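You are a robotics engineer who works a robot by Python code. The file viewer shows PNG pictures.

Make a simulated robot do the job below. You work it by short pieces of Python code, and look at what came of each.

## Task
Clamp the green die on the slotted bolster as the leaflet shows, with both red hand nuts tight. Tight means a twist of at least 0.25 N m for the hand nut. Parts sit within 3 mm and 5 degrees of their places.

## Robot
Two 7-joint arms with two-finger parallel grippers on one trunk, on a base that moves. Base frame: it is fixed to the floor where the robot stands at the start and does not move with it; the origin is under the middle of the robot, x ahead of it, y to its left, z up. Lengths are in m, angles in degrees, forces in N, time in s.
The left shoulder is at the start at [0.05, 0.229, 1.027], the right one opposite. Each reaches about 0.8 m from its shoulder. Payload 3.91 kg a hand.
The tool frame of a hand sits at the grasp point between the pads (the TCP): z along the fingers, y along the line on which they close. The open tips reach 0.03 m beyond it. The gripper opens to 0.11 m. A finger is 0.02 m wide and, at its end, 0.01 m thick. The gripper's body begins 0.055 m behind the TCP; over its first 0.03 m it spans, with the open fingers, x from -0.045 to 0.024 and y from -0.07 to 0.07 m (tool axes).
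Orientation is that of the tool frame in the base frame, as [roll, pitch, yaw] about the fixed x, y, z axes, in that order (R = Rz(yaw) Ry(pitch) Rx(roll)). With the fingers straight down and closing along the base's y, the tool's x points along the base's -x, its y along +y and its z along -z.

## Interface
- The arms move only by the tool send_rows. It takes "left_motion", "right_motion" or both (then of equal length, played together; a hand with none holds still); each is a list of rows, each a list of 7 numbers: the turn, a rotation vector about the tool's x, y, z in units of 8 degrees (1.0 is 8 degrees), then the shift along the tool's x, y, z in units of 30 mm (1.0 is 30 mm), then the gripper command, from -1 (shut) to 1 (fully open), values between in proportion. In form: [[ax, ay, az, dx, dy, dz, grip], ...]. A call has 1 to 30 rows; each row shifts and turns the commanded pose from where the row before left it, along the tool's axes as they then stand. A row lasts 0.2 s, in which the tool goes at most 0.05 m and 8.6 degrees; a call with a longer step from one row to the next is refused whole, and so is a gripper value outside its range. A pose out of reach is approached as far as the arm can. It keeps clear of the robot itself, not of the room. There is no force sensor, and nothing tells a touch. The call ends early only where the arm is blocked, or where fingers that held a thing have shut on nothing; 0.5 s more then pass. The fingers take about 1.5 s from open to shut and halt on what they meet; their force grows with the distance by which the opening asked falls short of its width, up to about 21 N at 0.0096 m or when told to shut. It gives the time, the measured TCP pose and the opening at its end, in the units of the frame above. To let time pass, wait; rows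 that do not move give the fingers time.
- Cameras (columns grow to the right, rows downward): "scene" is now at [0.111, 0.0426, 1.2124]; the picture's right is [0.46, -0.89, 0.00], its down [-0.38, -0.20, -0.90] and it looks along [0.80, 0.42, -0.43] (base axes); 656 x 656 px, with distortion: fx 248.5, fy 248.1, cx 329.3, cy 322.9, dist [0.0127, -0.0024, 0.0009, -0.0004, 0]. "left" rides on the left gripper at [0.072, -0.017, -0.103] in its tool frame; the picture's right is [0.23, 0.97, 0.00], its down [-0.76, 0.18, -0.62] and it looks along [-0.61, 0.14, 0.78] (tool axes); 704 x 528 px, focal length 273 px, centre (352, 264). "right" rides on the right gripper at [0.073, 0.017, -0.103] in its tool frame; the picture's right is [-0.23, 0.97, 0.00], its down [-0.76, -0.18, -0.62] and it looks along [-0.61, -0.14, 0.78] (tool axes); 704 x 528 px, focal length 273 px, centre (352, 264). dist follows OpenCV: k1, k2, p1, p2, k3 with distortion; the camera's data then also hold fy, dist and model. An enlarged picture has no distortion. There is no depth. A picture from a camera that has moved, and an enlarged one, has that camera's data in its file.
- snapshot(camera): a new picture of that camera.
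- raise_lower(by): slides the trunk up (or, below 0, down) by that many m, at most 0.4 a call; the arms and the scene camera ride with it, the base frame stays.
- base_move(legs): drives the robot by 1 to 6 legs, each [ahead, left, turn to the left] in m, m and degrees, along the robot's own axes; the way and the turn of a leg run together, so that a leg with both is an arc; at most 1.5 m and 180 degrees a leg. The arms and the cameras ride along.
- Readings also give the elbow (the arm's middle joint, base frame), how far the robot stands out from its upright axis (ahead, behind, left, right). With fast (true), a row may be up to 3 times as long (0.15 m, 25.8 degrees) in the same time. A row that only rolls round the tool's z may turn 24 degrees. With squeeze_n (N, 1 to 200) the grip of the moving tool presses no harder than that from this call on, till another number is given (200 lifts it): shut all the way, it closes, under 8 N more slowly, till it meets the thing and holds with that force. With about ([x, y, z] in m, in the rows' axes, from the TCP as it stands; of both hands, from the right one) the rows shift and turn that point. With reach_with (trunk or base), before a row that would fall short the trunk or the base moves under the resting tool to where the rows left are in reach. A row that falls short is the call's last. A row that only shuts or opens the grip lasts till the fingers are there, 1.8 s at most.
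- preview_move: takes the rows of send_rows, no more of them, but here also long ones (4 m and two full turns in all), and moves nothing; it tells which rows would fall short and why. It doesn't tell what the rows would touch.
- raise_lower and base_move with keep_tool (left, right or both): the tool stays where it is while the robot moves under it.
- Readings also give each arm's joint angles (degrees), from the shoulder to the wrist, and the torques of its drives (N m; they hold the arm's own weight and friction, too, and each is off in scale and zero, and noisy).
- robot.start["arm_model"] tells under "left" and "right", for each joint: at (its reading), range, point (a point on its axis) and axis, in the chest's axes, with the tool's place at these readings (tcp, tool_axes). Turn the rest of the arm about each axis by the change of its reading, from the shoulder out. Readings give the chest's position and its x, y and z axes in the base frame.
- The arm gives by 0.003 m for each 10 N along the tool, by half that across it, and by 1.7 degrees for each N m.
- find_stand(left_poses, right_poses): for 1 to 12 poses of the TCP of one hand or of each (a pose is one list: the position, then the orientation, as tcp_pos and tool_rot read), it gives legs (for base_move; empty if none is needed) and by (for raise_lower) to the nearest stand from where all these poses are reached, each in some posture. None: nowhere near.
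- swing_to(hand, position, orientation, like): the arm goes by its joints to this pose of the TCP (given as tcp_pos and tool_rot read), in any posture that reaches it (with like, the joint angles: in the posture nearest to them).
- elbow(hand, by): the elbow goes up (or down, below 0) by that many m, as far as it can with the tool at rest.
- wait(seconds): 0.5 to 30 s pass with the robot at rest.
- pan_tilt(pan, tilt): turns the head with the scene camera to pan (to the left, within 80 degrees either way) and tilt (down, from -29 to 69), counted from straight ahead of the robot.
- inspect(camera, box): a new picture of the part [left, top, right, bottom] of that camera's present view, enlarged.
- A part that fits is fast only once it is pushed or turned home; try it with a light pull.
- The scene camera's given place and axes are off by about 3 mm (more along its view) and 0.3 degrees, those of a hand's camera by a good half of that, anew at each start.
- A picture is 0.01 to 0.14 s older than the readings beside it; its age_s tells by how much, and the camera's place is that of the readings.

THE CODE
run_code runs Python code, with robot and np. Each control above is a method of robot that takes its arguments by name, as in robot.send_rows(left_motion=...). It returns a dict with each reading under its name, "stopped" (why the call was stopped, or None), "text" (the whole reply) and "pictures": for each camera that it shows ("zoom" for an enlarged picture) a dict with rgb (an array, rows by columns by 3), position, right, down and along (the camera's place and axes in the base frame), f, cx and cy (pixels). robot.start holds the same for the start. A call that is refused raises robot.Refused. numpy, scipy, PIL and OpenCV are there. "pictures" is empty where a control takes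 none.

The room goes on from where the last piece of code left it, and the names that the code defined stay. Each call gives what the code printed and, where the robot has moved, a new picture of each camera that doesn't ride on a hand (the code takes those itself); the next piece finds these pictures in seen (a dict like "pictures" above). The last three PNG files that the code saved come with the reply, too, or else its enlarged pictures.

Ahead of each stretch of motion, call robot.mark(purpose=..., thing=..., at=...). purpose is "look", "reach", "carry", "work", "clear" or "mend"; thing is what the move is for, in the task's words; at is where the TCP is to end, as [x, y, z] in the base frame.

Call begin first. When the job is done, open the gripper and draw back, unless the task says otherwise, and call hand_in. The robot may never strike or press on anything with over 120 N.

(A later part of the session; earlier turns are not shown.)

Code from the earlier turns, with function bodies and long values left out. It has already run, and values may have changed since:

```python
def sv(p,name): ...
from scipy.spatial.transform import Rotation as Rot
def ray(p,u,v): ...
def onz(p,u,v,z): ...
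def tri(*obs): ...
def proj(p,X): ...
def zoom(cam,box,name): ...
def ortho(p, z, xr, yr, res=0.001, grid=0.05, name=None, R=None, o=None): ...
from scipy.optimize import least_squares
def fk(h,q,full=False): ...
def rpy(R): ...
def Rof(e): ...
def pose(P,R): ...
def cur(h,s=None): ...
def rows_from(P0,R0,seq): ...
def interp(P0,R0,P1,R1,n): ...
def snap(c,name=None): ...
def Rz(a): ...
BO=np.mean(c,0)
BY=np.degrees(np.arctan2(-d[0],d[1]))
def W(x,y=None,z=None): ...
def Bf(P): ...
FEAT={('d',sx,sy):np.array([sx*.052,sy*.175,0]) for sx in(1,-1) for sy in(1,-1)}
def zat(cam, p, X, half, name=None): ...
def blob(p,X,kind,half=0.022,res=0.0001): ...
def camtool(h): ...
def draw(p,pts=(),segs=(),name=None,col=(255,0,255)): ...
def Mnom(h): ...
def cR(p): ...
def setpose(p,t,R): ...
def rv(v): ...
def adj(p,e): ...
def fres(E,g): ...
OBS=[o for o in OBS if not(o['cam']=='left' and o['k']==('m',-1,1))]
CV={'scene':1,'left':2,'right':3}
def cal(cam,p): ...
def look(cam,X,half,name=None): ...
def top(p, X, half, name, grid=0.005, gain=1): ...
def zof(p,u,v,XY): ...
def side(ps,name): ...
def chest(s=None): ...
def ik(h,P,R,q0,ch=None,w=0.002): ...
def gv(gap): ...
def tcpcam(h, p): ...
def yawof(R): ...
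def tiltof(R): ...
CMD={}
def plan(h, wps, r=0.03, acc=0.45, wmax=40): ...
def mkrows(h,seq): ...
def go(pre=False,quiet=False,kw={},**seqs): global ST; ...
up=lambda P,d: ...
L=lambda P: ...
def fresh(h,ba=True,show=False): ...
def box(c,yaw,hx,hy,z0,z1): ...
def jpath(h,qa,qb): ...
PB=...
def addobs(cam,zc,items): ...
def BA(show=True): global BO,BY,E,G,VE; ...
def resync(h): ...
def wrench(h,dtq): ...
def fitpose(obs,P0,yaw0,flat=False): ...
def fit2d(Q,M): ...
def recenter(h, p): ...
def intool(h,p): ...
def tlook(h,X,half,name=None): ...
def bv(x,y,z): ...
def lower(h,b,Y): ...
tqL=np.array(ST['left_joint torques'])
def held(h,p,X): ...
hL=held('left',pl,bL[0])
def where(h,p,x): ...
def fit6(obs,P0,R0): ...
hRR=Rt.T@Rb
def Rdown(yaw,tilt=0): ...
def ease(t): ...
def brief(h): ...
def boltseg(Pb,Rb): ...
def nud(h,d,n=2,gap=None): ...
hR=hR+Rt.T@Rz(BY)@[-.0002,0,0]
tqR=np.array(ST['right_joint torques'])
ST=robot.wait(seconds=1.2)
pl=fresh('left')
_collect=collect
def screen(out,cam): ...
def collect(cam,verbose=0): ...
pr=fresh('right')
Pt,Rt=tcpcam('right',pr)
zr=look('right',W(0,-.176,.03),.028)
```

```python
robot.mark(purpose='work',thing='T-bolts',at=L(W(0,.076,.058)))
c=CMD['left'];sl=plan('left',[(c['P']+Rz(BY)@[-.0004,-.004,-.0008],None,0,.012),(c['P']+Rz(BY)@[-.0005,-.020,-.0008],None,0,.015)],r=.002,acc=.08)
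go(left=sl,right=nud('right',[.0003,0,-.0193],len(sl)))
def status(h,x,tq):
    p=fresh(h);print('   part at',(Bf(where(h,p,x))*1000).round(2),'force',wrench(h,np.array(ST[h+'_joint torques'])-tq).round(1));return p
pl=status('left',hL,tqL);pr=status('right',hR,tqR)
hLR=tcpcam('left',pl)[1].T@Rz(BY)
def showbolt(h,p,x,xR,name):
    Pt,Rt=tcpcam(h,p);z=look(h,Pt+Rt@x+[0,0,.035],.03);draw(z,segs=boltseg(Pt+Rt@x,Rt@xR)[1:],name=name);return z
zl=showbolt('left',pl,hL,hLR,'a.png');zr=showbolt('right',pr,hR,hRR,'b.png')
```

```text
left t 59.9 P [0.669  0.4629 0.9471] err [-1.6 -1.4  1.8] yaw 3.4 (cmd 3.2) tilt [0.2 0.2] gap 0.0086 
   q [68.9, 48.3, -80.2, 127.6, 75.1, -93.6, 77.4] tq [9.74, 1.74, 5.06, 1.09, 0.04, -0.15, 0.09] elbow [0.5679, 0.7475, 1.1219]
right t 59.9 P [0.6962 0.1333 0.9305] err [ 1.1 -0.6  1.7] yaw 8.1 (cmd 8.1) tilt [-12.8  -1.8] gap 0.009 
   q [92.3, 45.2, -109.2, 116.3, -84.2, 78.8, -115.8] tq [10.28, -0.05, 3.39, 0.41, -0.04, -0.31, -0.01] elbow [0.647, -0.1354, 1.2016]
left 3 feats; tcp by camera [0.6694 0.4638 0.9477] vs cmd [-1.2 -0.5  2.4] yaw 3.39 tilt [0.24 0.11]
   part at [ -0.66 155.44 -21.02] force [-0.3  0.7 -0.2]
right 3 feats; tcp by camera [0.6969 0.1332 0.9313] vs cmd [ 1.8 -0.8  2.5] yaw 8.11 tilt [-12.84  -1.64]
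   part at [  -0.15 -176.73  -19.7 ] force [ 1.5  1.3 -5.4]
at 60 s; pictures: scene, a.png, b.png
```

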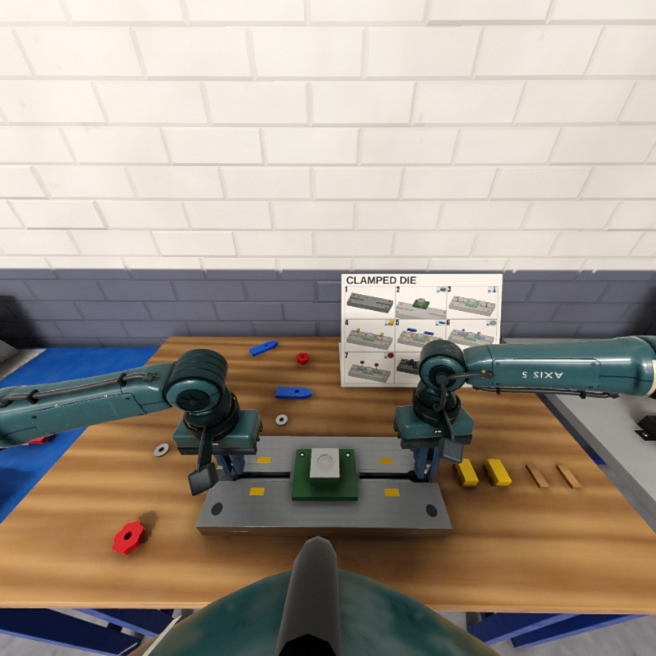

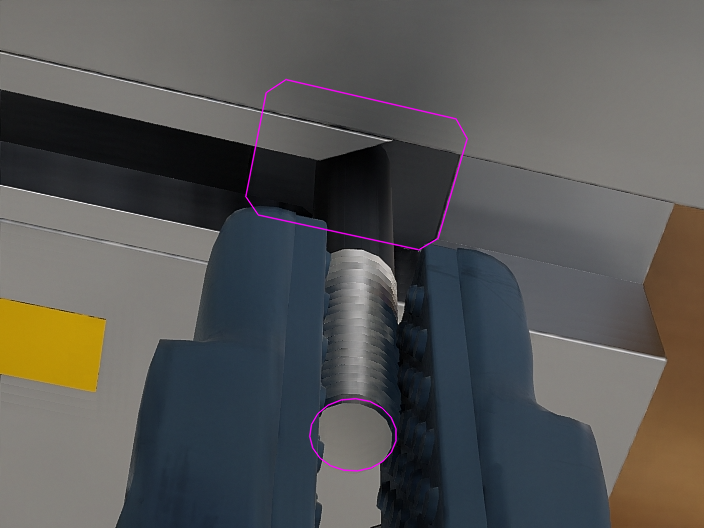

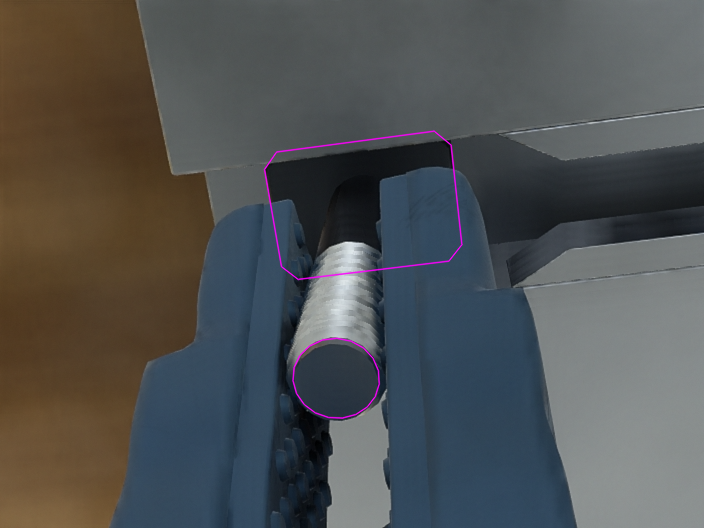

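```python
c=CMD['left'];sl=plan('left',[(c['P']+Rz(BY)@[.0001,-.0784,0],None,0,.035)],acc=.08);sl+=[sl[-1]]*2
n=len(sl);c=CMD['right'];sr=[(c['P']+Rz(BY)@[0,.040*ease(k/n),.0008*ease(k/2)],c['yaw'],0) for k in range(1,n+1)]
go(left=sl,right=sr)
pl=status('left',hL,tqL);pr=status('right',hR,tqR)
zl=showbolt('left',pl,hL,hLR,'a.png');zr=showbolt('right',pr,hR,hRR,'b.png')
```

```text
left t 63.7 P [0.6747 0.3856 0.9468] err [-0.4 -0.4  1.5] yaw 3.4 (cmd 3.2) tilt [0.1 0.3] gap 0.0086 
   q [69.4, 32.2, -81.2, 121.4, 73.8, -97.1, 86.7] tq [9.63, 0.07, 4.57, 0.39, -0.14, 0.33, 0.09] elbow [0.6184, 0.679, 1.1068]
right t 63.7 P [0.6939 0.1724 0.9299] err [ 1.  -1.5  0.3] yaw 8.1 (cmd 8.1) tilt [-12.8  -1.8] gap 0.009 
   q [91.1, 38.1, -107.5, 114.2, -83.6, 78.5, -110.7] tq [10.76, -0.95, 3.9, 0.93, 0.38, -0.31, 0.03] elbow [0.6681, -0.1041, 1.2003]
left 3 feats; tcp by camera [0.6751 0.3861 0.9476] vs cmd [-0.   0.   2.3] yaw 3.39 tilt [0.11 0.22]
   part at [  0.38  77.8  -20.98] force [ 1.2 -1.9 -3.3]
right 2 feats; tcp by camera [0.6946 0.1733 0.9315] vs cmd [ 1.7 -0.6  1.9] yaw 8.05 tilt [-12.76  -1.68]
   part at [  -0.29 -136.61  -19.28] force [-0.2  2.2 -2.7]
at 64 s; pictures: scene, a.png, b.png
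```

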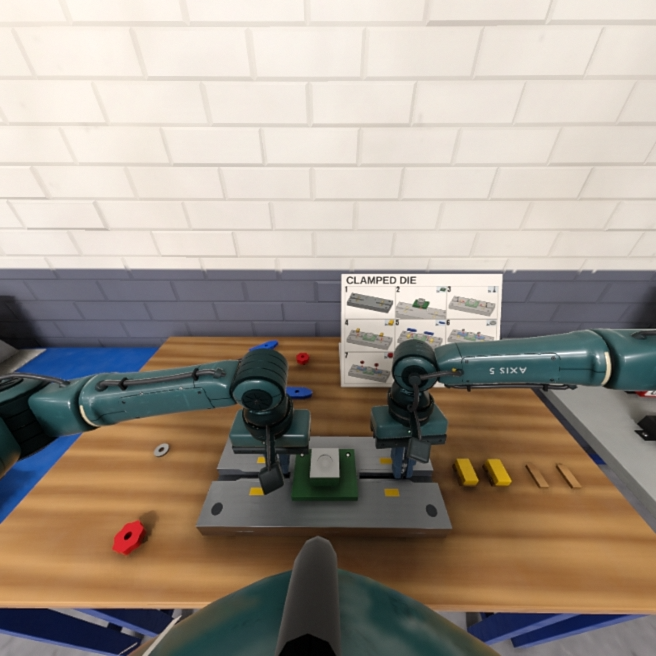

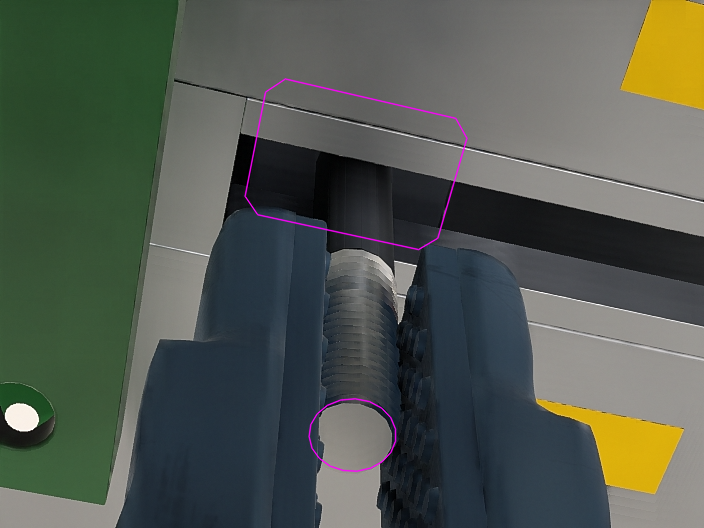

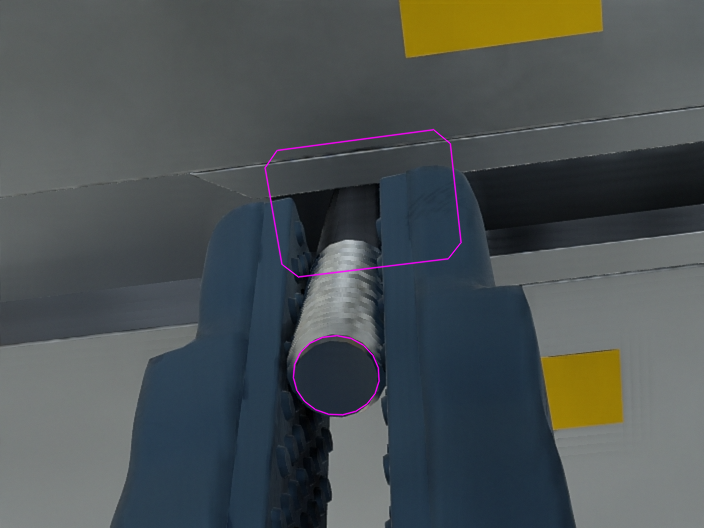

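```python
s=nud('left',[-.0003,-.0028,.0004],2);go(left=s+[s[-1]]*2)
pl=status('left',hL,tqL)
if abs(Bf(where('left',pl,hL))[1]-.076)<.001:
    c=CMD['left'];P0=c['P'].copy();y0=c['yaw']
    robot.mark(purpose='clear',thing='T-bolt',at=L(up(P0,.04)))
    go(left=[(P0,y0,.024)],quiet=True)
    ys1=90.9;S1G=W(PB['st1'])+Rz(ys1)@[.005,0,0];S1G[2]=BO[2]-.040+.0315
    robot.mark(purpose='reach',thing='blue strap',at=L(S1G))
    s=plan('left',[(up(P0,.05),y0,.028,.1),(up(S1G,.105)+[-.03,0,0],ys1-15,.05,.24),(up(S1G,.035),ys1,.05,.12)],r=[.018,.03])
    if go(pre=True,left=s): go(left=s)
    pl=fresh('left');sv(pl,'a.png');fresh('scene');zs=look('scene',W(0,.076,.025),.035,'b.png')
```

```text
left t 64.6 P [0.6736 0.3831 0.9476] err [-1.4 -0.1  1.9] yaw 3.5 (cmd 3.2) tilt [0.3 0.6] gap 0.0086 
   q [69.5, 31.4, -81.4, 121.3, 73.5, -97.5, 87.4] tq [9.63, -1.21, 4.93, 1.63, 0.38, 0.93, 0.08] elbow [0.624, 0.6717, 1.1054]
left 3 feats; tcp by camera [0.6749 0.3832 0.9474] vs cmd [-0.1 -0.   1.7] yaw 3.47 tilt [0.31 0.69]
   part at [  0.3   75.55 -21.  ] force [-1.2 -5.2 -1.3]
17 rows: every row is in reach
left t 69.2 P [0.8902 0.4028 0.919 ] err [-1.8 -0.8  3. ] yaw 90.8 (cmd 90.9) tilt [-0.2 -0. ] gap 0.0505 
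   q [72.1, 15.4, -75.2, 65.1, 70.4, -91.6, 134.6] tq [15.68, -0.53, 5.43, 1.24, -0.02, -0.08, 0.11] elbow [0.6608, 0.5973, 1.1078]
left 3 feats; tcp by camera [0.89   0.4036 0.9179] vs cmd [-2.   0.   1.8] yaw 90.88 tilt [-0.34  0.07]
at 69 s; pictures: scene, a.png, b.png
```

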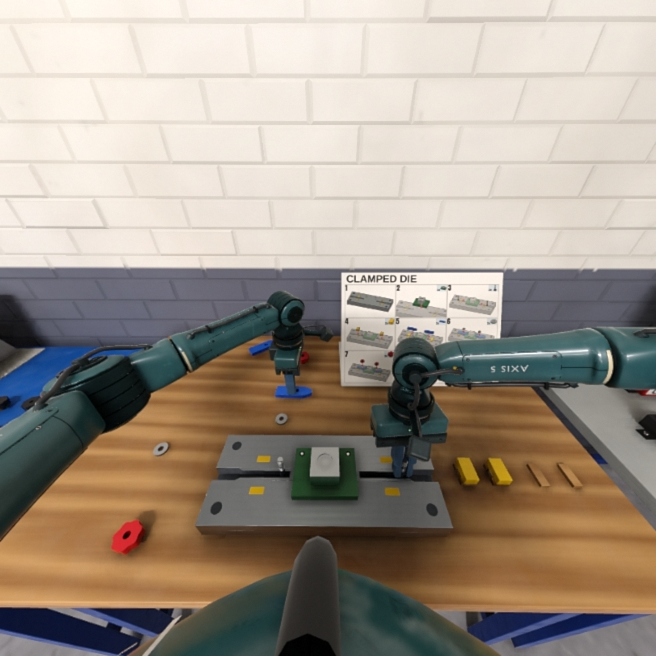

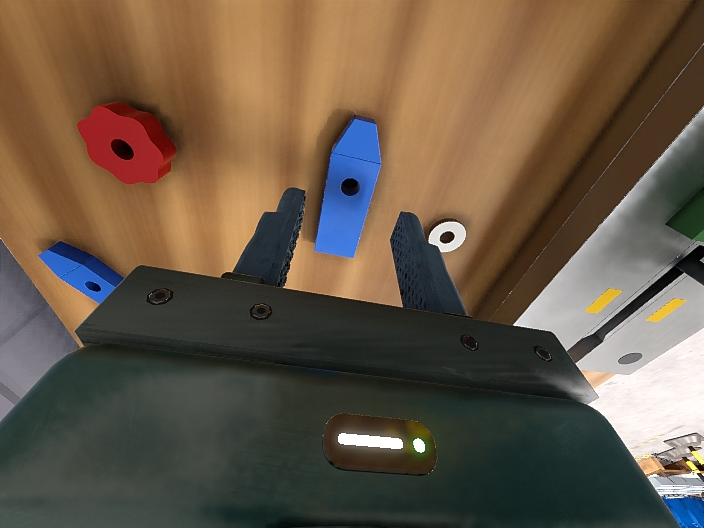

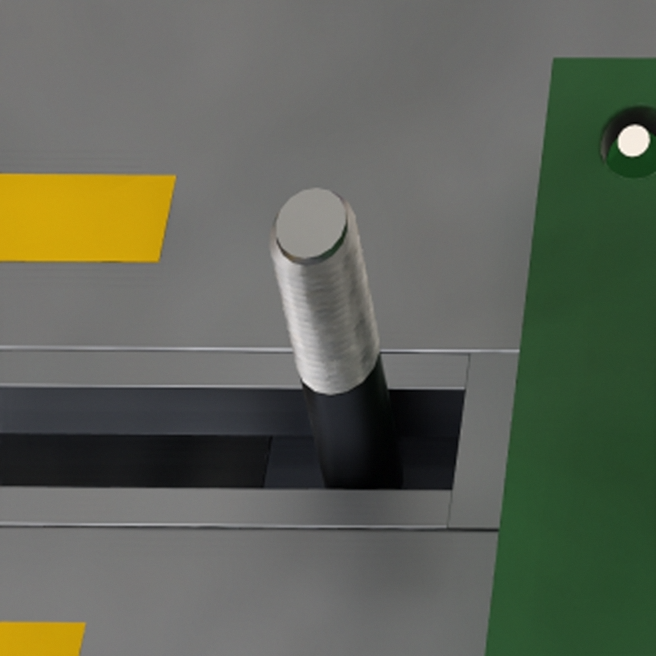

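```python
print(Bf(onz(zs,312,223,BO[2]+.049))*1000)
robot.mark(purpose='work',thing='T-bolt',at=L(CMD['right']['P']+Rz(BY)@[0,.062,0]))
s=nud('right',[0,.0620,0],12);go(right=s+[s[-1]]*2)
pr=status('right',hR,tqR);zr=showbolt('right',pr,hR,hRR,'b.png')
```

```text
[ 0.5708 75.3615 49.    ]
right t 72.0 P [0.6918 0.2336 0.9301] err [ 2.4 -2.2  0.5] yaw 8.1 (cmd 8.1) tilt [-12.7  -1.9] gap 0.009 
   q [90.6, 26.8, -106.0, 109.0, -81.6, 78.1, -104.8] tq [11.21, -1.02, 3.89, 0.33, 0.18, -0.84, -0.02] elbow [0.6967, -0.0464, 1.1954]
right 3 feats; tcp by camera [0.6915 0.2348 0.9311] vs cmd [ 2.1 -1.   1.5] yaw 8.06 tilt [-12.76  -1.88]
   part at [ -0.02 -75.25 -19.39] force [ 0.9  4.6 -4.2]
at 72 s; pictures: scene, b.png
```

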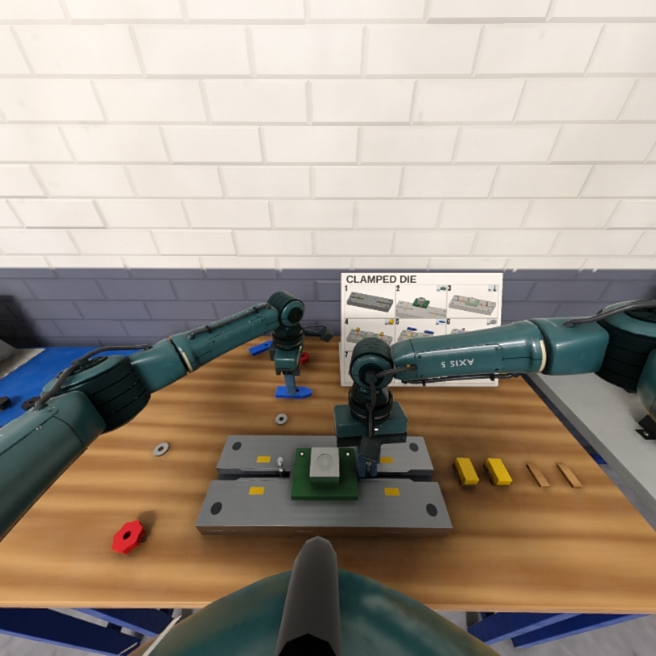

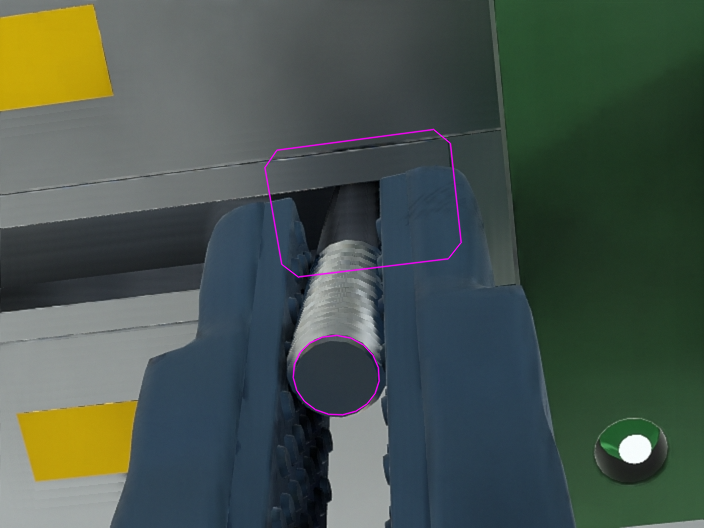

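```python
CMD['right']['P']=CMD['right']['P']+[.0018,-.0006,.0008]
c=CMD['right'];robot.mark(purpose='clear',thing='T-bolt',at=L(up(c['P'],.05)))
P0=c['P']+Rz(BY)@[0,-.0008,0];Rc=c['R'].copy()
go(right=[(P0,Rc,.0155),(P0,Rc,.0155),(P0,Rc,.0155)],quiet=True);print(ST['right_finger_gap'])
y0=yawof(Rc);tv=Rot.from_matrix(Rc@Rdown(y0).T).as_rotvec();CMD['right']['yaw']=y0
yk=BY-90;K1G=W(PB['k1'][0],PB['k1'][1],.003)
s=plan('right',[(up(P0,.022),y0,.0155,.06),(up(P0,.072),y0,.036,.1),(up(K1G,.075),yk,.058,.24),(K1G,yk,.054,.08)],r=[.001,.02,.03])
i0=next(i for i,x in enumerate(s) if x[0][2]>P0[2]+.055)
s=[(P,(rv(tv*(1-ease((i-i0)/8)))@Rdown(y)) if i<i0+8 else y,g) for i,(P,y,g) in enumerate(s)]
robot.mark(purpose='reach',thing='yellow block',at=L(K1G))
if ST['right_finger_gap']>.013 and go(pre=True,right=s):
    go(right=s)
    pr=fresh('right');fresh('scene');zs=look('scene',W(0,-.076,.025),.035,'b.png')
    zr=look('right',W(PB['k1']),.04);draw(zr,segs=box(W(PB['k1']),BY,.02,.012,BO[2]-.03,BO[2]-.015),name='a.png')
```

```text
0.015
22 rows: every row is in reach
right t 77.8 P [0.7163 0.0404 0.8899] err [ 0.6  0.  -2.4] yaw -86.8 (cmd -86.8) tilt [0.1 0.1] gap 0.0542 
   q [93.2, 63.2, -117.5, 121.5, -102.1, 68.2, -29.4] tq [9.19, -0.96, 3.94, 1.07, -0.03, -0.16, 0.04] elbow [0.5785, -0.2023, 1.1958]
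right 1 feats; tcp by camera [0.7156 0.0408 0.8912] vs cmd [-0.   0.5 -1.1] yaw -86.87 tilt [0.09 0.2 ]
at 78 s; pictures: scene, b.png, a.png
```

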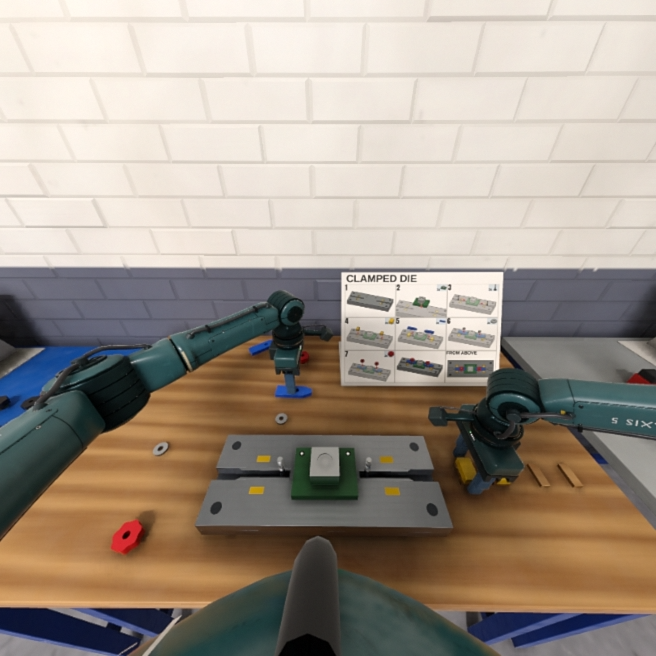

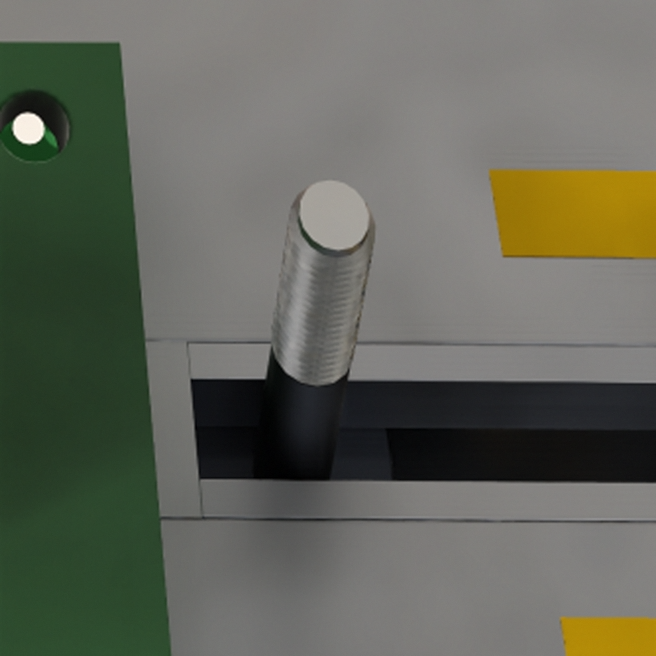

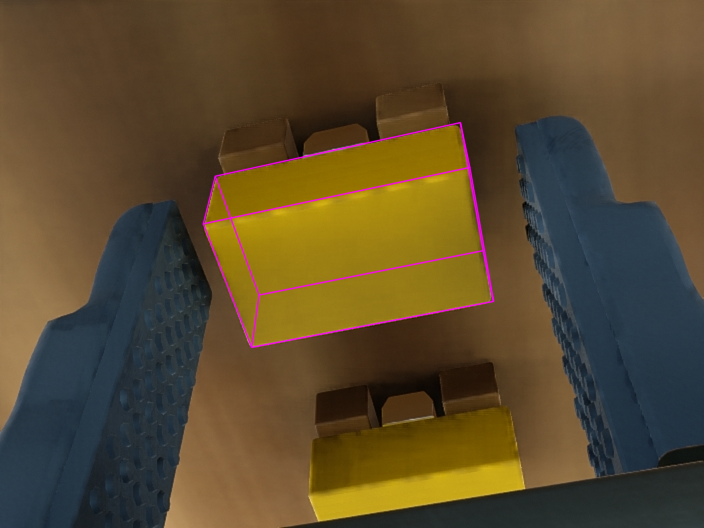

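```python
print(Bf(onz(zs,334,215,BO[2]+.049))*1000)
go(right=[(K1G,yk,0)]*2);pr=fresh('right')
hK=held('right',pr,W(PB['k1']));hK[1]=0;print(hK)
robot.mark(purpose='carry',thing='yellow block',at=L(W(0,-.116,.031)))
def tcp_for(x,X,yaw): return np.array(X)-Rdown(yaw)@x
tg=tcp_for(hK,W(-.0002,-.116,.015+.011),yk)
s=plan('right',[(up(K1G,.062),yk,0,.1),(up(tg,.025),yk,0,.2),(tg,yk,0,.05)],r=[.02,.015],acc=.35);s+=[s[-1]]*2
if go(pre=True,right=s):
    go(right=s);tqR=np.array(ST['right_joint torques']);pr=status('right',hK,tqR);fresh('scene')
    def showblock(p):
        X=where('right',p,hK);sg=box(X,yawof(tcpcam('right',p)[1])+90,.02,.012,X[2]-.015,X[2])+[[W(x,-.15,0),W(x,.15,0)] for x in(-.006,.0056)]
        z=look('right',up(X,-.01),.042);draw(z,segs=sg,name='a.png');z2=look('scene',up(X,-.01),.042);draw(z2,segs=sg,name='b.png');return z,z2
    zr,zs=showblock(pr)
```

```text
[  0.5522 -75.4911  49.    ]
right t 78.8 P [0.7164 0.0405 0.8897] err [ 0.7  0.1 -2.6] yaw -86.8 (cmd -86.8) tilt [0.1 0.1] gap 0.0395 
   q [93.2, 63.2, -117.5, 121.4, -102.1, 68.1, -29.4] tq [9.6, -0.68, 3.99, 1.45, 0.12, -0.05, -0.01] elbow [0.5785, -0.2023, 1.1958]
right 1 feats; tcp by camera [0.7156 0.0408 0.8912] vs cmd [-0.1  0.4 -1.1] yaw -86.87 tilt [0.08 0.2 ]
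[-0.0005  0.      0.0162]
13 rows: every row is in reach
right t 81.5 P [0.6871 0.193  0.9307] err [ 0.7 -0.6 -1.5] yaw -86.8 (cmd -86.8) tilt [0.1 0.1] gap 0.0395 
   q [94.5, 36.5, -110.8, 123.7, -97.3, 72.7, -2.0] tq [12.15, 0.29, 4.47, 1.0, 0.13, -0.06, 0.0] elbow [0.6748, -0.0929, 1.2131]
right 0 feats; tcp by camera [0.6866 0.1924 0.9319] vs cmd [ 0.2 -1.2 -0.3] yaw -86.92 tilt [-0.02  0.22]
   part at [  -0.07 -117.11   25.73] force [0. 0. 0.]
at 82 s; pictures: scene, a.png, b.png
```

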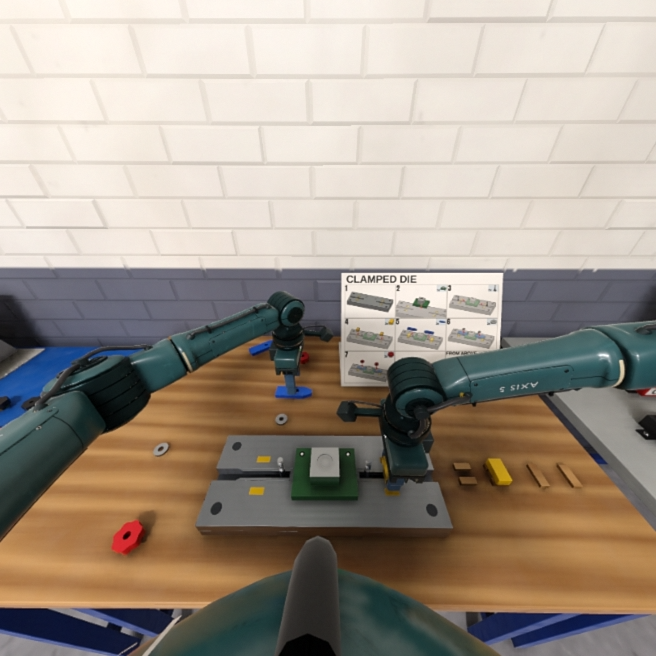

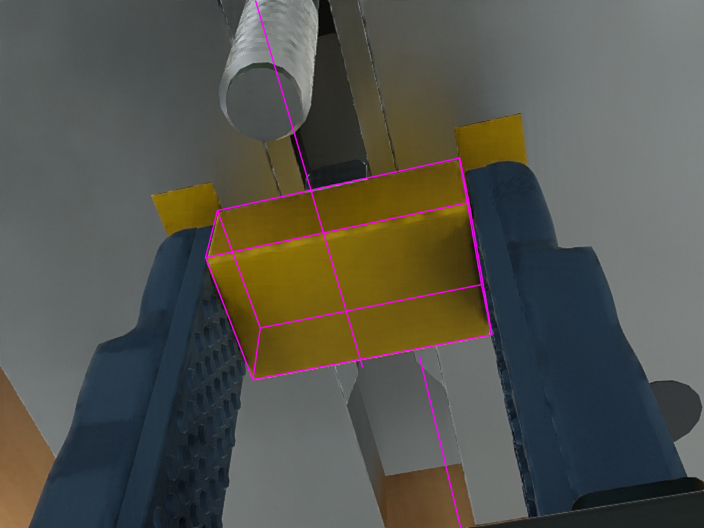

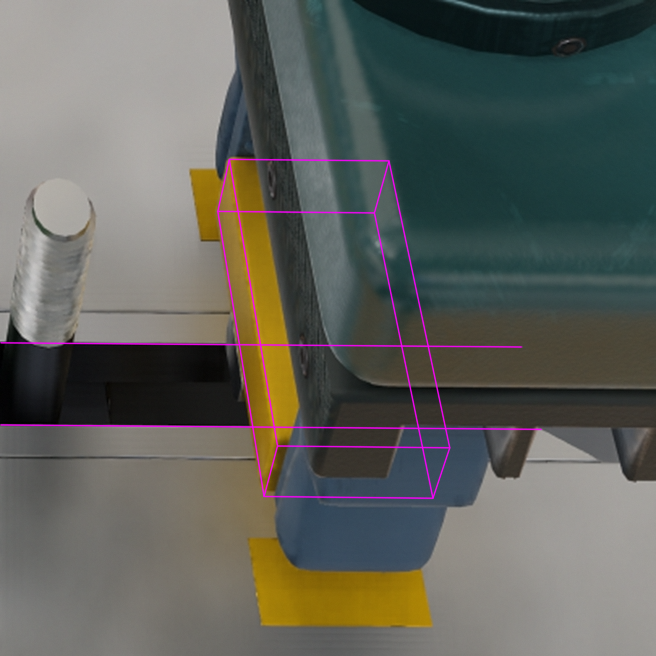

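```python
s=nud('right',[-.0002,.0011,-.0113],5);go(right=s+[s[-1]]);pr=status('right',hK,tqR);fresh('scene');zr,zs=showblock(pr)
from scipy.ndimage import map_coordinates,gaussian_filter
def circ(p,X,r,tol=0.002,ang=None,it=2,fixr=False):
    im=gaussian_filter(np.asarray(p['rgb']).astype(float),(1,1,0));X=np.array(X,float)
    for k in range(it):
        a=np.radians(np.arange(0,360,4) if ang is None else np.arange(ang[0],ang[1],3));rr=np.arange(max(r-tol,.0005),r+tol,.00004)
        U=np.stack([np.cos(a),np.sin(a),0*a],-1);P=X+U[:,None]*rr[None,:,None];uv=proj(p,P)
        v=np.stack([map_coordinates(im[...,c],[uv[...,1],uv[...,0]],order=1) for c in range(3)],-1)
        g=gaussian_filter(np.linalg.norm(np.gradient(v,axis=1),axis=-1),(0,2));j=g.argmax(1);Q=(X+U*rr[j][:,None])[:,:2]
        best=None;rs=np.random.RandomState(0)
        for _ in range(300):
            q=Q[rs.choice(len(Q),3,replace=False)];A=np.c_[2*(q-X[:2]),np.ones(3)]
            try: s=np.linalg.solve(A,((q-X[:2])**2).sum(1))
            except Exception: continue
            c=s[:2]+X[:2];R_=np.sqrt(max(s[2]+s[:2]@s[:2],0))
            if abs(R_-r)>.0004: continue
            inl=np.abs(np.linalg.norm(Q-c,axis=1)-R_)<.00013
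            if best is None or inl.sum()>best[0].sum(): best=(inl,c,R_)
        if best is None: return None
        inl,c,R_=best;s=least_squares(lambda x:(np.linalg.norm(Q[inl]-x[:2],axis=1)-(r if fixr else x[2]))*1000,np.r_[c,R_],x_scale=.001).x
        X=np.r_[s[:2],X[2]];r=r if fixr else s[2];tol=.0004
    return X,r,round(inl.mean(),2)
def ring(X,r): return [np.array(X)+r*np.array([np.cos(a),np.sin(a),0]) for a in np.linspace(0,6.2832,40)]
SM=np.array([(-.054,.0149),(.018,.0149),(.038,.006),(.038,-.006),(.018,-.0149),(-.054,-.0149),(-.054,.0149)])
def strapseg(X,nose): return [[np.array(X)+Rz(nose)@[a,b,0] for a,b in SM],ring(X,.0058)]
TZ=BO[2]-.04
pl=fresh('left');X=W(PB['st1']);zl=look('left',X,.055);h1=circ(zl,X,.0058);print(h1,X);draw(zl,segs=strapseg(h1[0],ys1-180),name='c.png')
```

```text
right t 83.0 P [0.6869 0.194  0.9204] err [ 0.8 -0.7 -0.5] yaw -86.8 (cmd -86.8) tilt [0.1 0.2] gap 0.0395 
   q [93.2, 35.9, -111.4, 123.1, -98.8, 72.0, -1.5] tq [11.4, -0.68, 4.14, 0.43, 0.16, -0.03, -0.03] elbow [0.677, -0.0926, 1.207]
right 0 feats; tcp by camera [0.6861 0.1945 0.9226] vs cmd [-0.  -0.1  1.8] yaw -86.91 tilt [0.09 0.18]
   part at [  -0.42 -114.97   16.45] force [ 0.1  0.1 -2. ]
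left 3 feats; tcp by camera [0.8898 0.4036 0.9181] vs cmd [-2.1  0.1  2.1] yaw 90.88 tilt [-0.31  0.07]
(array([0.8911, 0.3984, 0.8607]), np.float64(0.005736608671275569), np.float64(0.97)) [0.8919 0.3984 0.8607]
at 83 s; pictures: scene, a.png, b.png, c.png
```

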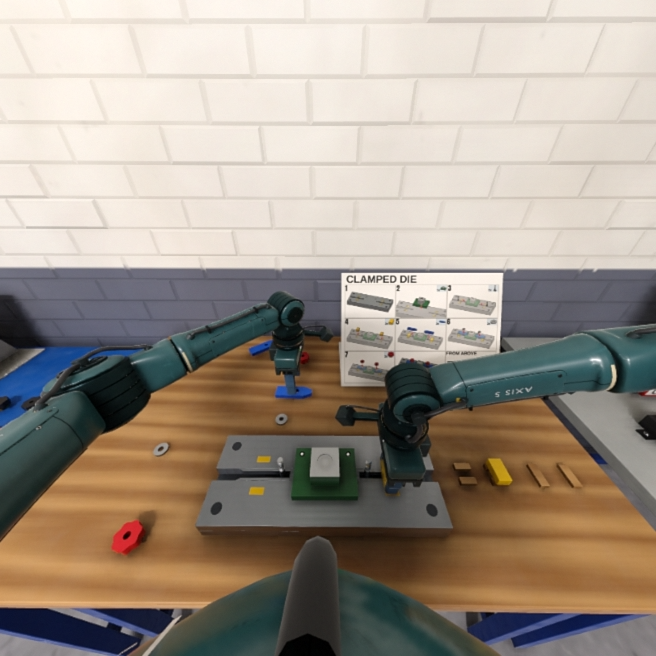

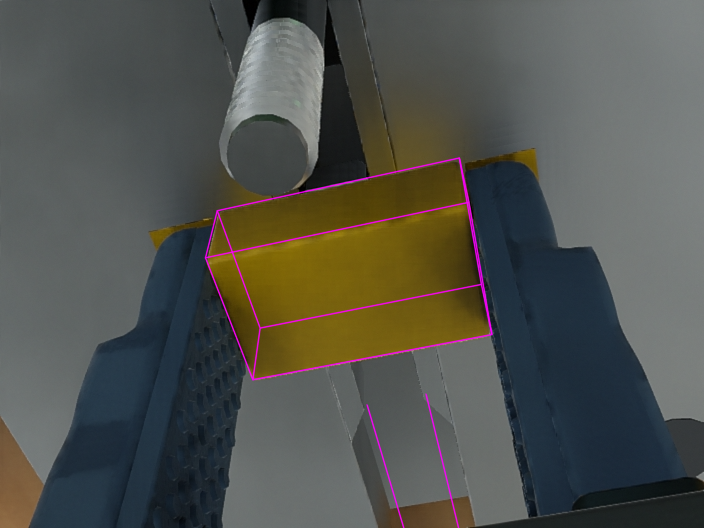

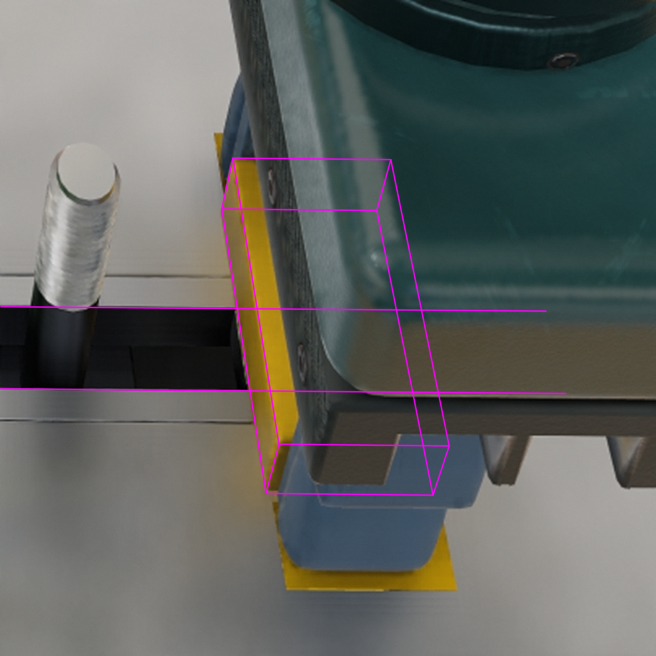

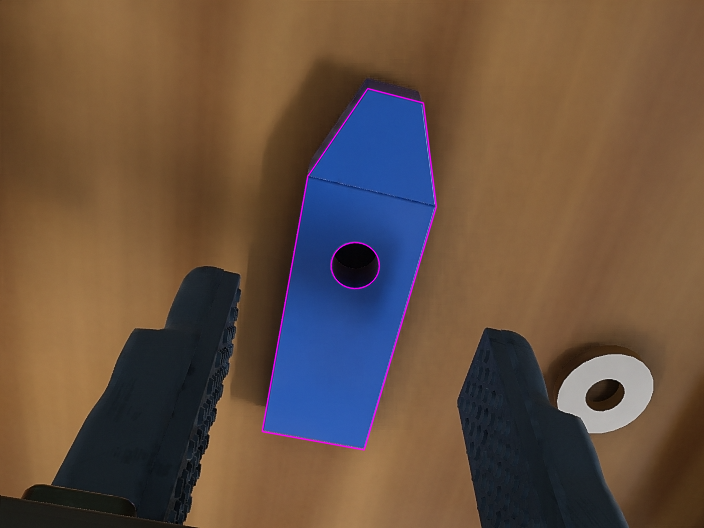

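```python
c=CMD['right'];P0=c['P'].copy()
robot.mark(purpose='clear',thing='yellow block',at=L(up(P0,.03)))
go(right=[(P0,yk,.054)],quiet=True)
K2G=W(PB['k2'][0],PB['k2'][1],.0035)
CMD['left']['P']=CMD['left']['P']+[-.0012,-.0002,.002]
S1G=h1[0]+Rz(ys1)@[.006,0,0];S1G[2]=TZ+.032
sr=plan('right',[(up(P0,.04),yk,.056,.12),(up(K2G,.06),yk,.056,.24),(K2G,yk,.054,.08)],r=[.018,.025])
sl=plan('left',[(S1G,ys1,.044,.04)])
robot.mark(purpose='reach',thing='yellow block and blue strap',at=L(K2G))
if go(pre=True,right=sr,left=sl):
    go(right=sr,left=sl)
    pr=fresh('right');pl=fresh('left');fresh('scene');zs=look('scene',W(0,-.105,.01),.045);draw(zs,segs=box(W(0,-.116,0),BY,.02,.012,BO[2],BO[2]+.015),name='b.png')
    zr=look('right',W(PB['k2']),.04);draw(zr,segs=box(W(PB['k2']),BY,.02,.012,BO[2]-.03,BO[2]-.015),name='a.png')
    zl=look('left',h1[0],.055);draw(zl,segs=strapseg(h1[0],ys1-180),name='c.png')
```

```text
11 rows: every row is in reach
right t 86.4 P [ 0.7181 -0.0176  0.8924] err [-0.4  2.2 -0.9] yaw -86.8 (cmd -86.8) tilt [0.1 0.1] gap 0.0544 
   q [95.1, 72.4, -119.2, 119.1, -100.9, 67.9, -41.2] tq [8.48, -0.36, 4.06, 1.65, 0.03, -0.08, 0.02] elbow [0.5306, -0.2282, 1.197]
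left t 86.4 P [0.8915 0.4036 0.8808] err [ 0.5 -0.8 -1.2] yaw 90.9 (cmd 90.9) tilt [-0.2 -0. ] gap 0.0446 
   q [69.8, 14.4, -77.7, 61.7, 69.7, -86.9, 133.1] tq [15.64, -0.62, 4.97, 1.51, 0.07, -0.04, 0.07] elbow [0.6575, 0.591, 1.0961]
right 0 feats; tcp by camera [ 0.7176 -0.0171  0.8929] vs cmd [-0.9  2.7 -0.4] yaw -86.85 tilt [-0.01  0.22]
left 1 feats; tcp by camera [0.8926 0.4041 0.8813] vs cmd [ 1.5 -0.3 -0.7] yaw 91.01 tilt [-0.28  0.01]
at 86 s; pictures: scene, b.png, a.png, c.png
```

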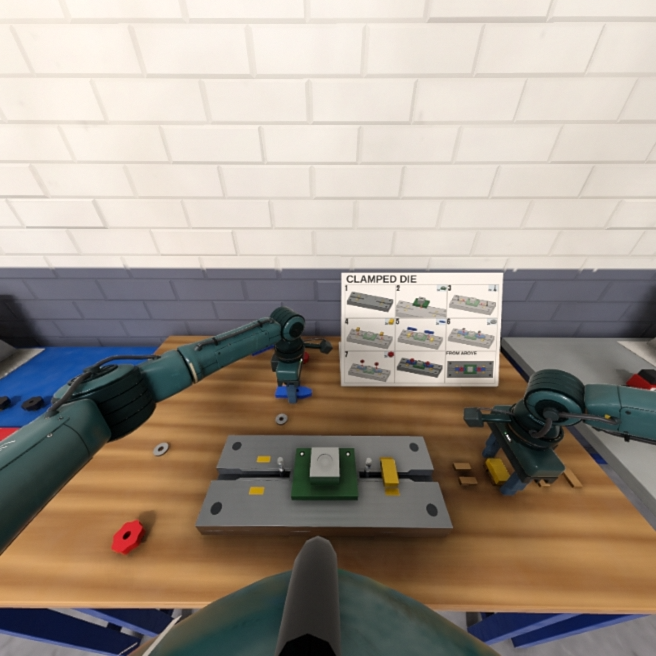

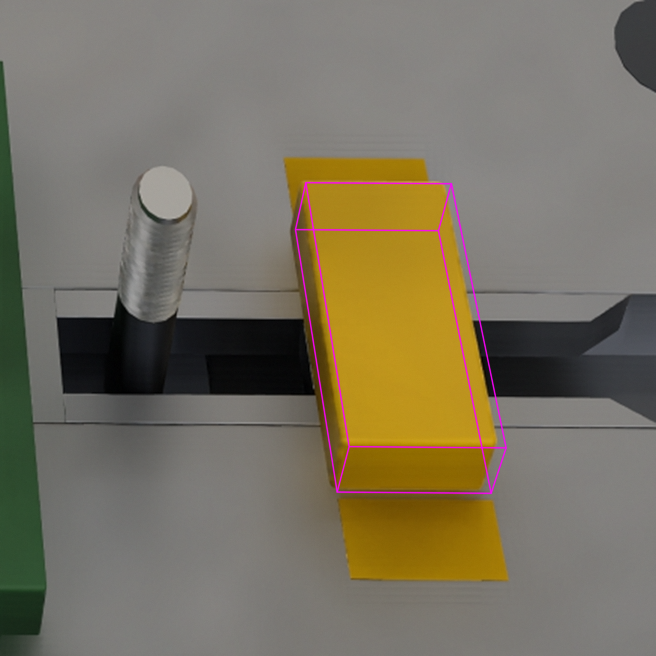

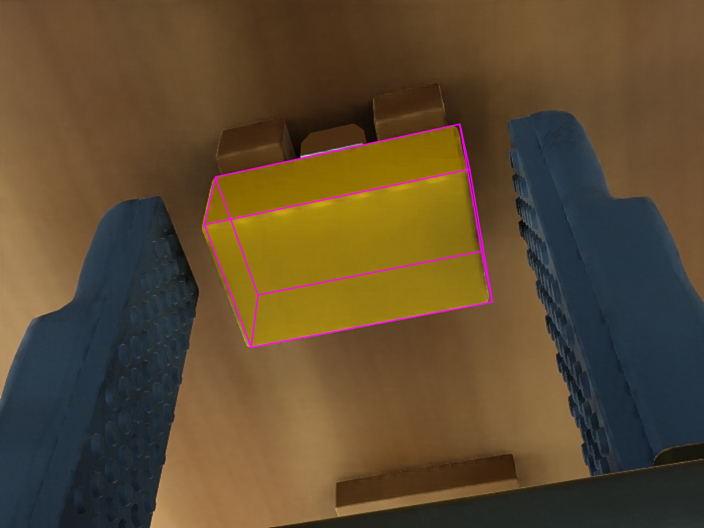

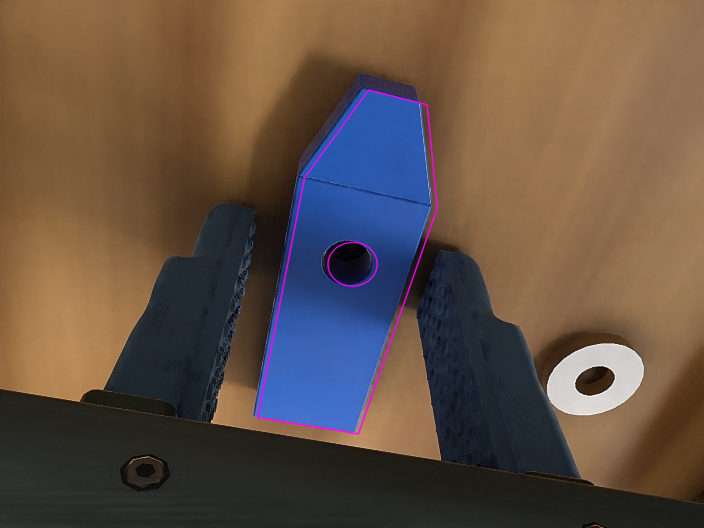

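```python
go(right=[(K2G,yk,0)]*2,left=[(S1G,ys1,0)]*2);pr=fresh('right');pl=fresh('left')
hK=held('right',pr,W(PB['k2']));hK[1]=0;print(hK)
zl=look('left',h1[0],.02);hh=circ(zl,h1[0],.0058);hS=held('left',pl,hh[0]);print(hh,hS);zS0=zoom('left',[270,110,430,300],None)
robot.mark(purpose='carry',thing='yellow block',at=L(W(0,.116,.032)))
tg=tcp_for(hK,W(-.0002,.116,.015+.011),yk)
sl=plan('left',[(up(S1G,.075),ys1,0,.09),(W(.15,.32,.10),BY,0,.24)],r=.03,acc=.3)
sr=plan('right',[(up(K2G,.075),yk,0,.09),(W(.005,-.2,.11),yk,0,.17),(up(tg,.066),yk,0,.2),(tg,yk,0,.08)],r=[.03,.05,.018],acc=.35);sr+=[sr[-1]]*2
print(len(sl),len(sr),[Bf(x[0]).round(3) for x in sr[8:22:2]])
if abs(ST['right_finger_gap']-.04)<.003 and abs(ST['left_finger_gap']-.03)<.003 and go(pre=True,right=sr,left=sl):
    print(Bf(sl[12][0]),Bf(sr[12][0]),Bf(sr[len(sl)][0]))
```

```text
right t 87.4 P [ 0.718  -0.0175  0.8925] err [-0.5  2.3 -0.8] yaw -86.8 (cmd -86.8) tilt [0.1 0.1] gap 0.0396 
   q [95.1, 72.5, -119.2, 119.2, -101.0, 67.9, -41.2] tq [8.63, -0.62, 4.02, 1.17, 0.16, -0.03, 0.0] elbow [0.5306, -0.2282, 1.197]
left t 87.4 P [0.8914 0.4036 0.8808] err [ 0.4 -0.8 -1.2] yaw 90.9 (cmd 90.9) tilt [-0.2 -0.1] gap 0.03 
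   q [69.8, 14.5, -77.7, 61.7, 69.7, -86.9, 133.1] tq [15.88, -0.15, 5.36, 1.58, 0.01, 0.04, 0.11] elbow [0.6574, 0.5922, 1.0925]
right 0 feats; tcp by camera [ 0.7175 -0.017   0.8931] vs cmd [-0.9  2.8 -0.2] yaw -86.85 tilt [0.06 0.24]
left 1 feats; tcp by camera [0.8925 0.404  0.8812] vs cmd [ 1.5 -0.4 -0.8] yaw 91.01 tilt [-0.25 -0.  ]
[-0.003   0.      0.0187]
(array([0.8926, 0.3984, 0.8607]), np.float64(0.005783070146264074), np.float64(0.8)) [ 0.0056 -0.      0.0205]
19 24 [array([ 0.005, -0.181,  0.109]), array([ 0.003, -0.104,  0.11 ]), array([ 0.002, -0.026,  0.11 ]), array([0.001, 0.051, 0.111]), array([-0.   ,  0.112,  0.108]), array([-0.   ,  0.119,  0.076]), array([-0.   ,  0.119,  0.049])]
24 rows: every row is in reach
[0.1656 0.2637 0.0923] [ 0.0022 -0.0263  0.1104] [-0.0002  0.119   0.0605]
at 87 s; pictures: scene, 615_zoom.png, 618_zoom.png, 619_zoom.png
```

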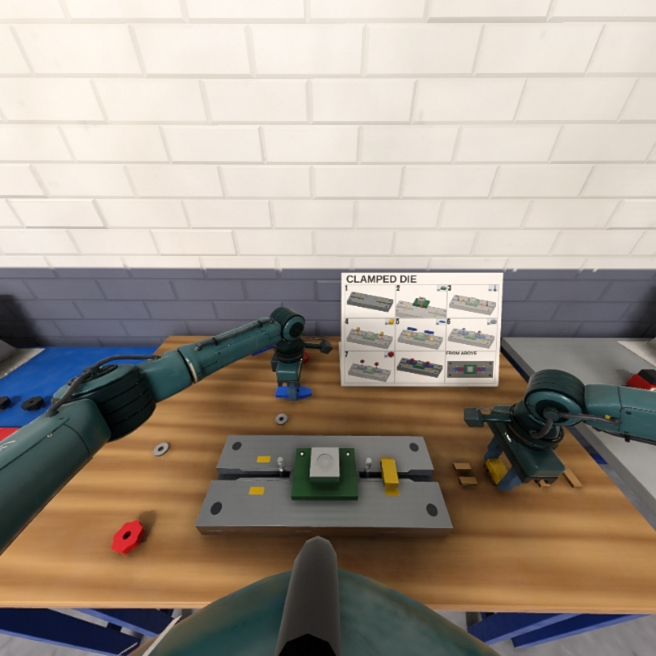

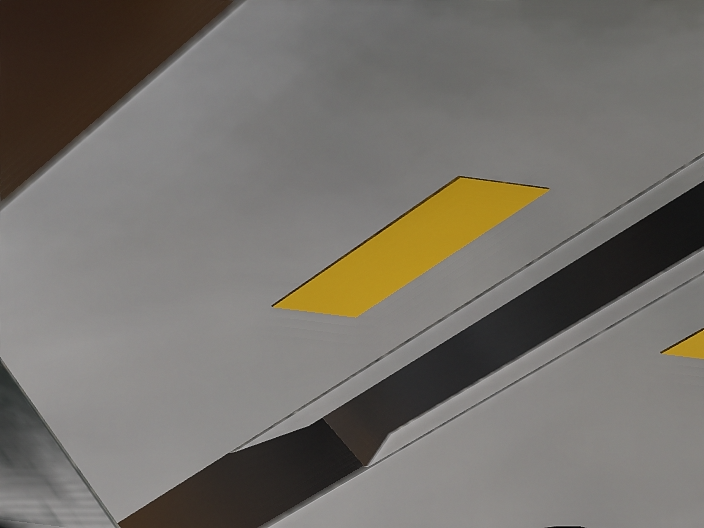

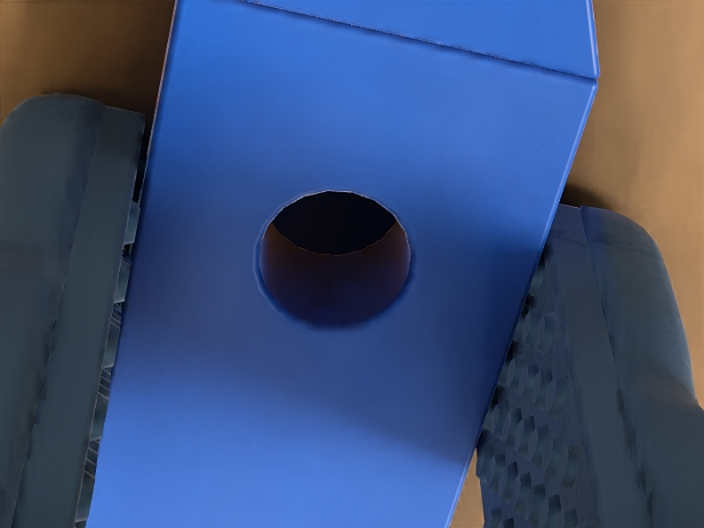

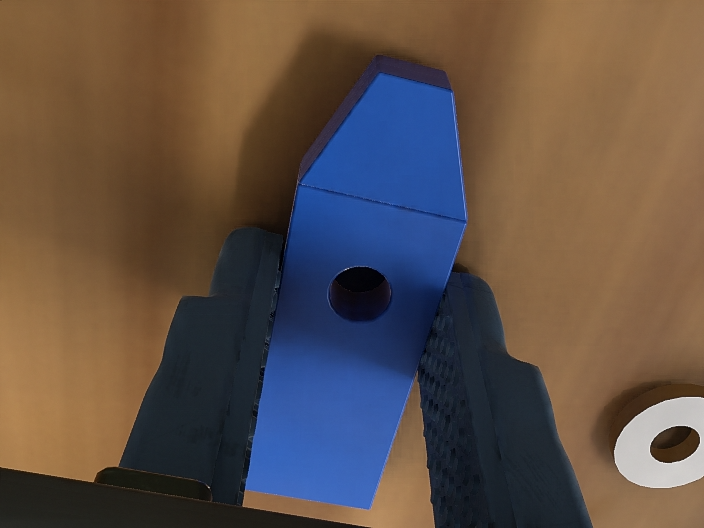

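```python
go(right=sr,left=sl);tqR=np.array(ST['right_joint torques']);pr=status('right',hK,tqR);fresh('scene');zr,zs=showblock(pr);zS1=zoom('left',[270,110,430,300],'c.png')
```

```text
right t 92.5 P [0.6748 0.4289 0.9323] err [ 1.2  1.2 -1.9] yaw -86.8 (cmd -86.8) tilt [0.1 0.1] gap 0.0396 
   q [92.7, -8.1, -105.9, 88.8, -87.0, 73.5, 6.6] tq [12.86, -0.12, 4.97, -0.27, 0.04, -0.03, 0.04] elbow [0.7025, 0.1419, 1.2058]
left t 92.5 P [0.8139 0.6362 0.9909] err [ 1.5 -0.5  1.4] yaw 3.0 (cmd 3.2) tilt [-0.1 -0. ] gap 0.03 
   q [76.0, 55.6, -73.3, 91.3, 82.3, -95.3, 33.6] tq [13.04, 1.2, 6.7, 0.2, 0.05, -0.05, 0.09] elbow [0.5435, 0.772, 1.1559]
right 2 feats; tcp by camera [0.6745 0.4286 0.9332] vs cmd [ 1.   0.9 -1. ] yaw -86.86 tilt [0.19 0.33]
   part at [  1.03 116.99  24.72] force [0. 0. 0.]
at 92 s; pictures: scene, a.png, b.png, c.png
```

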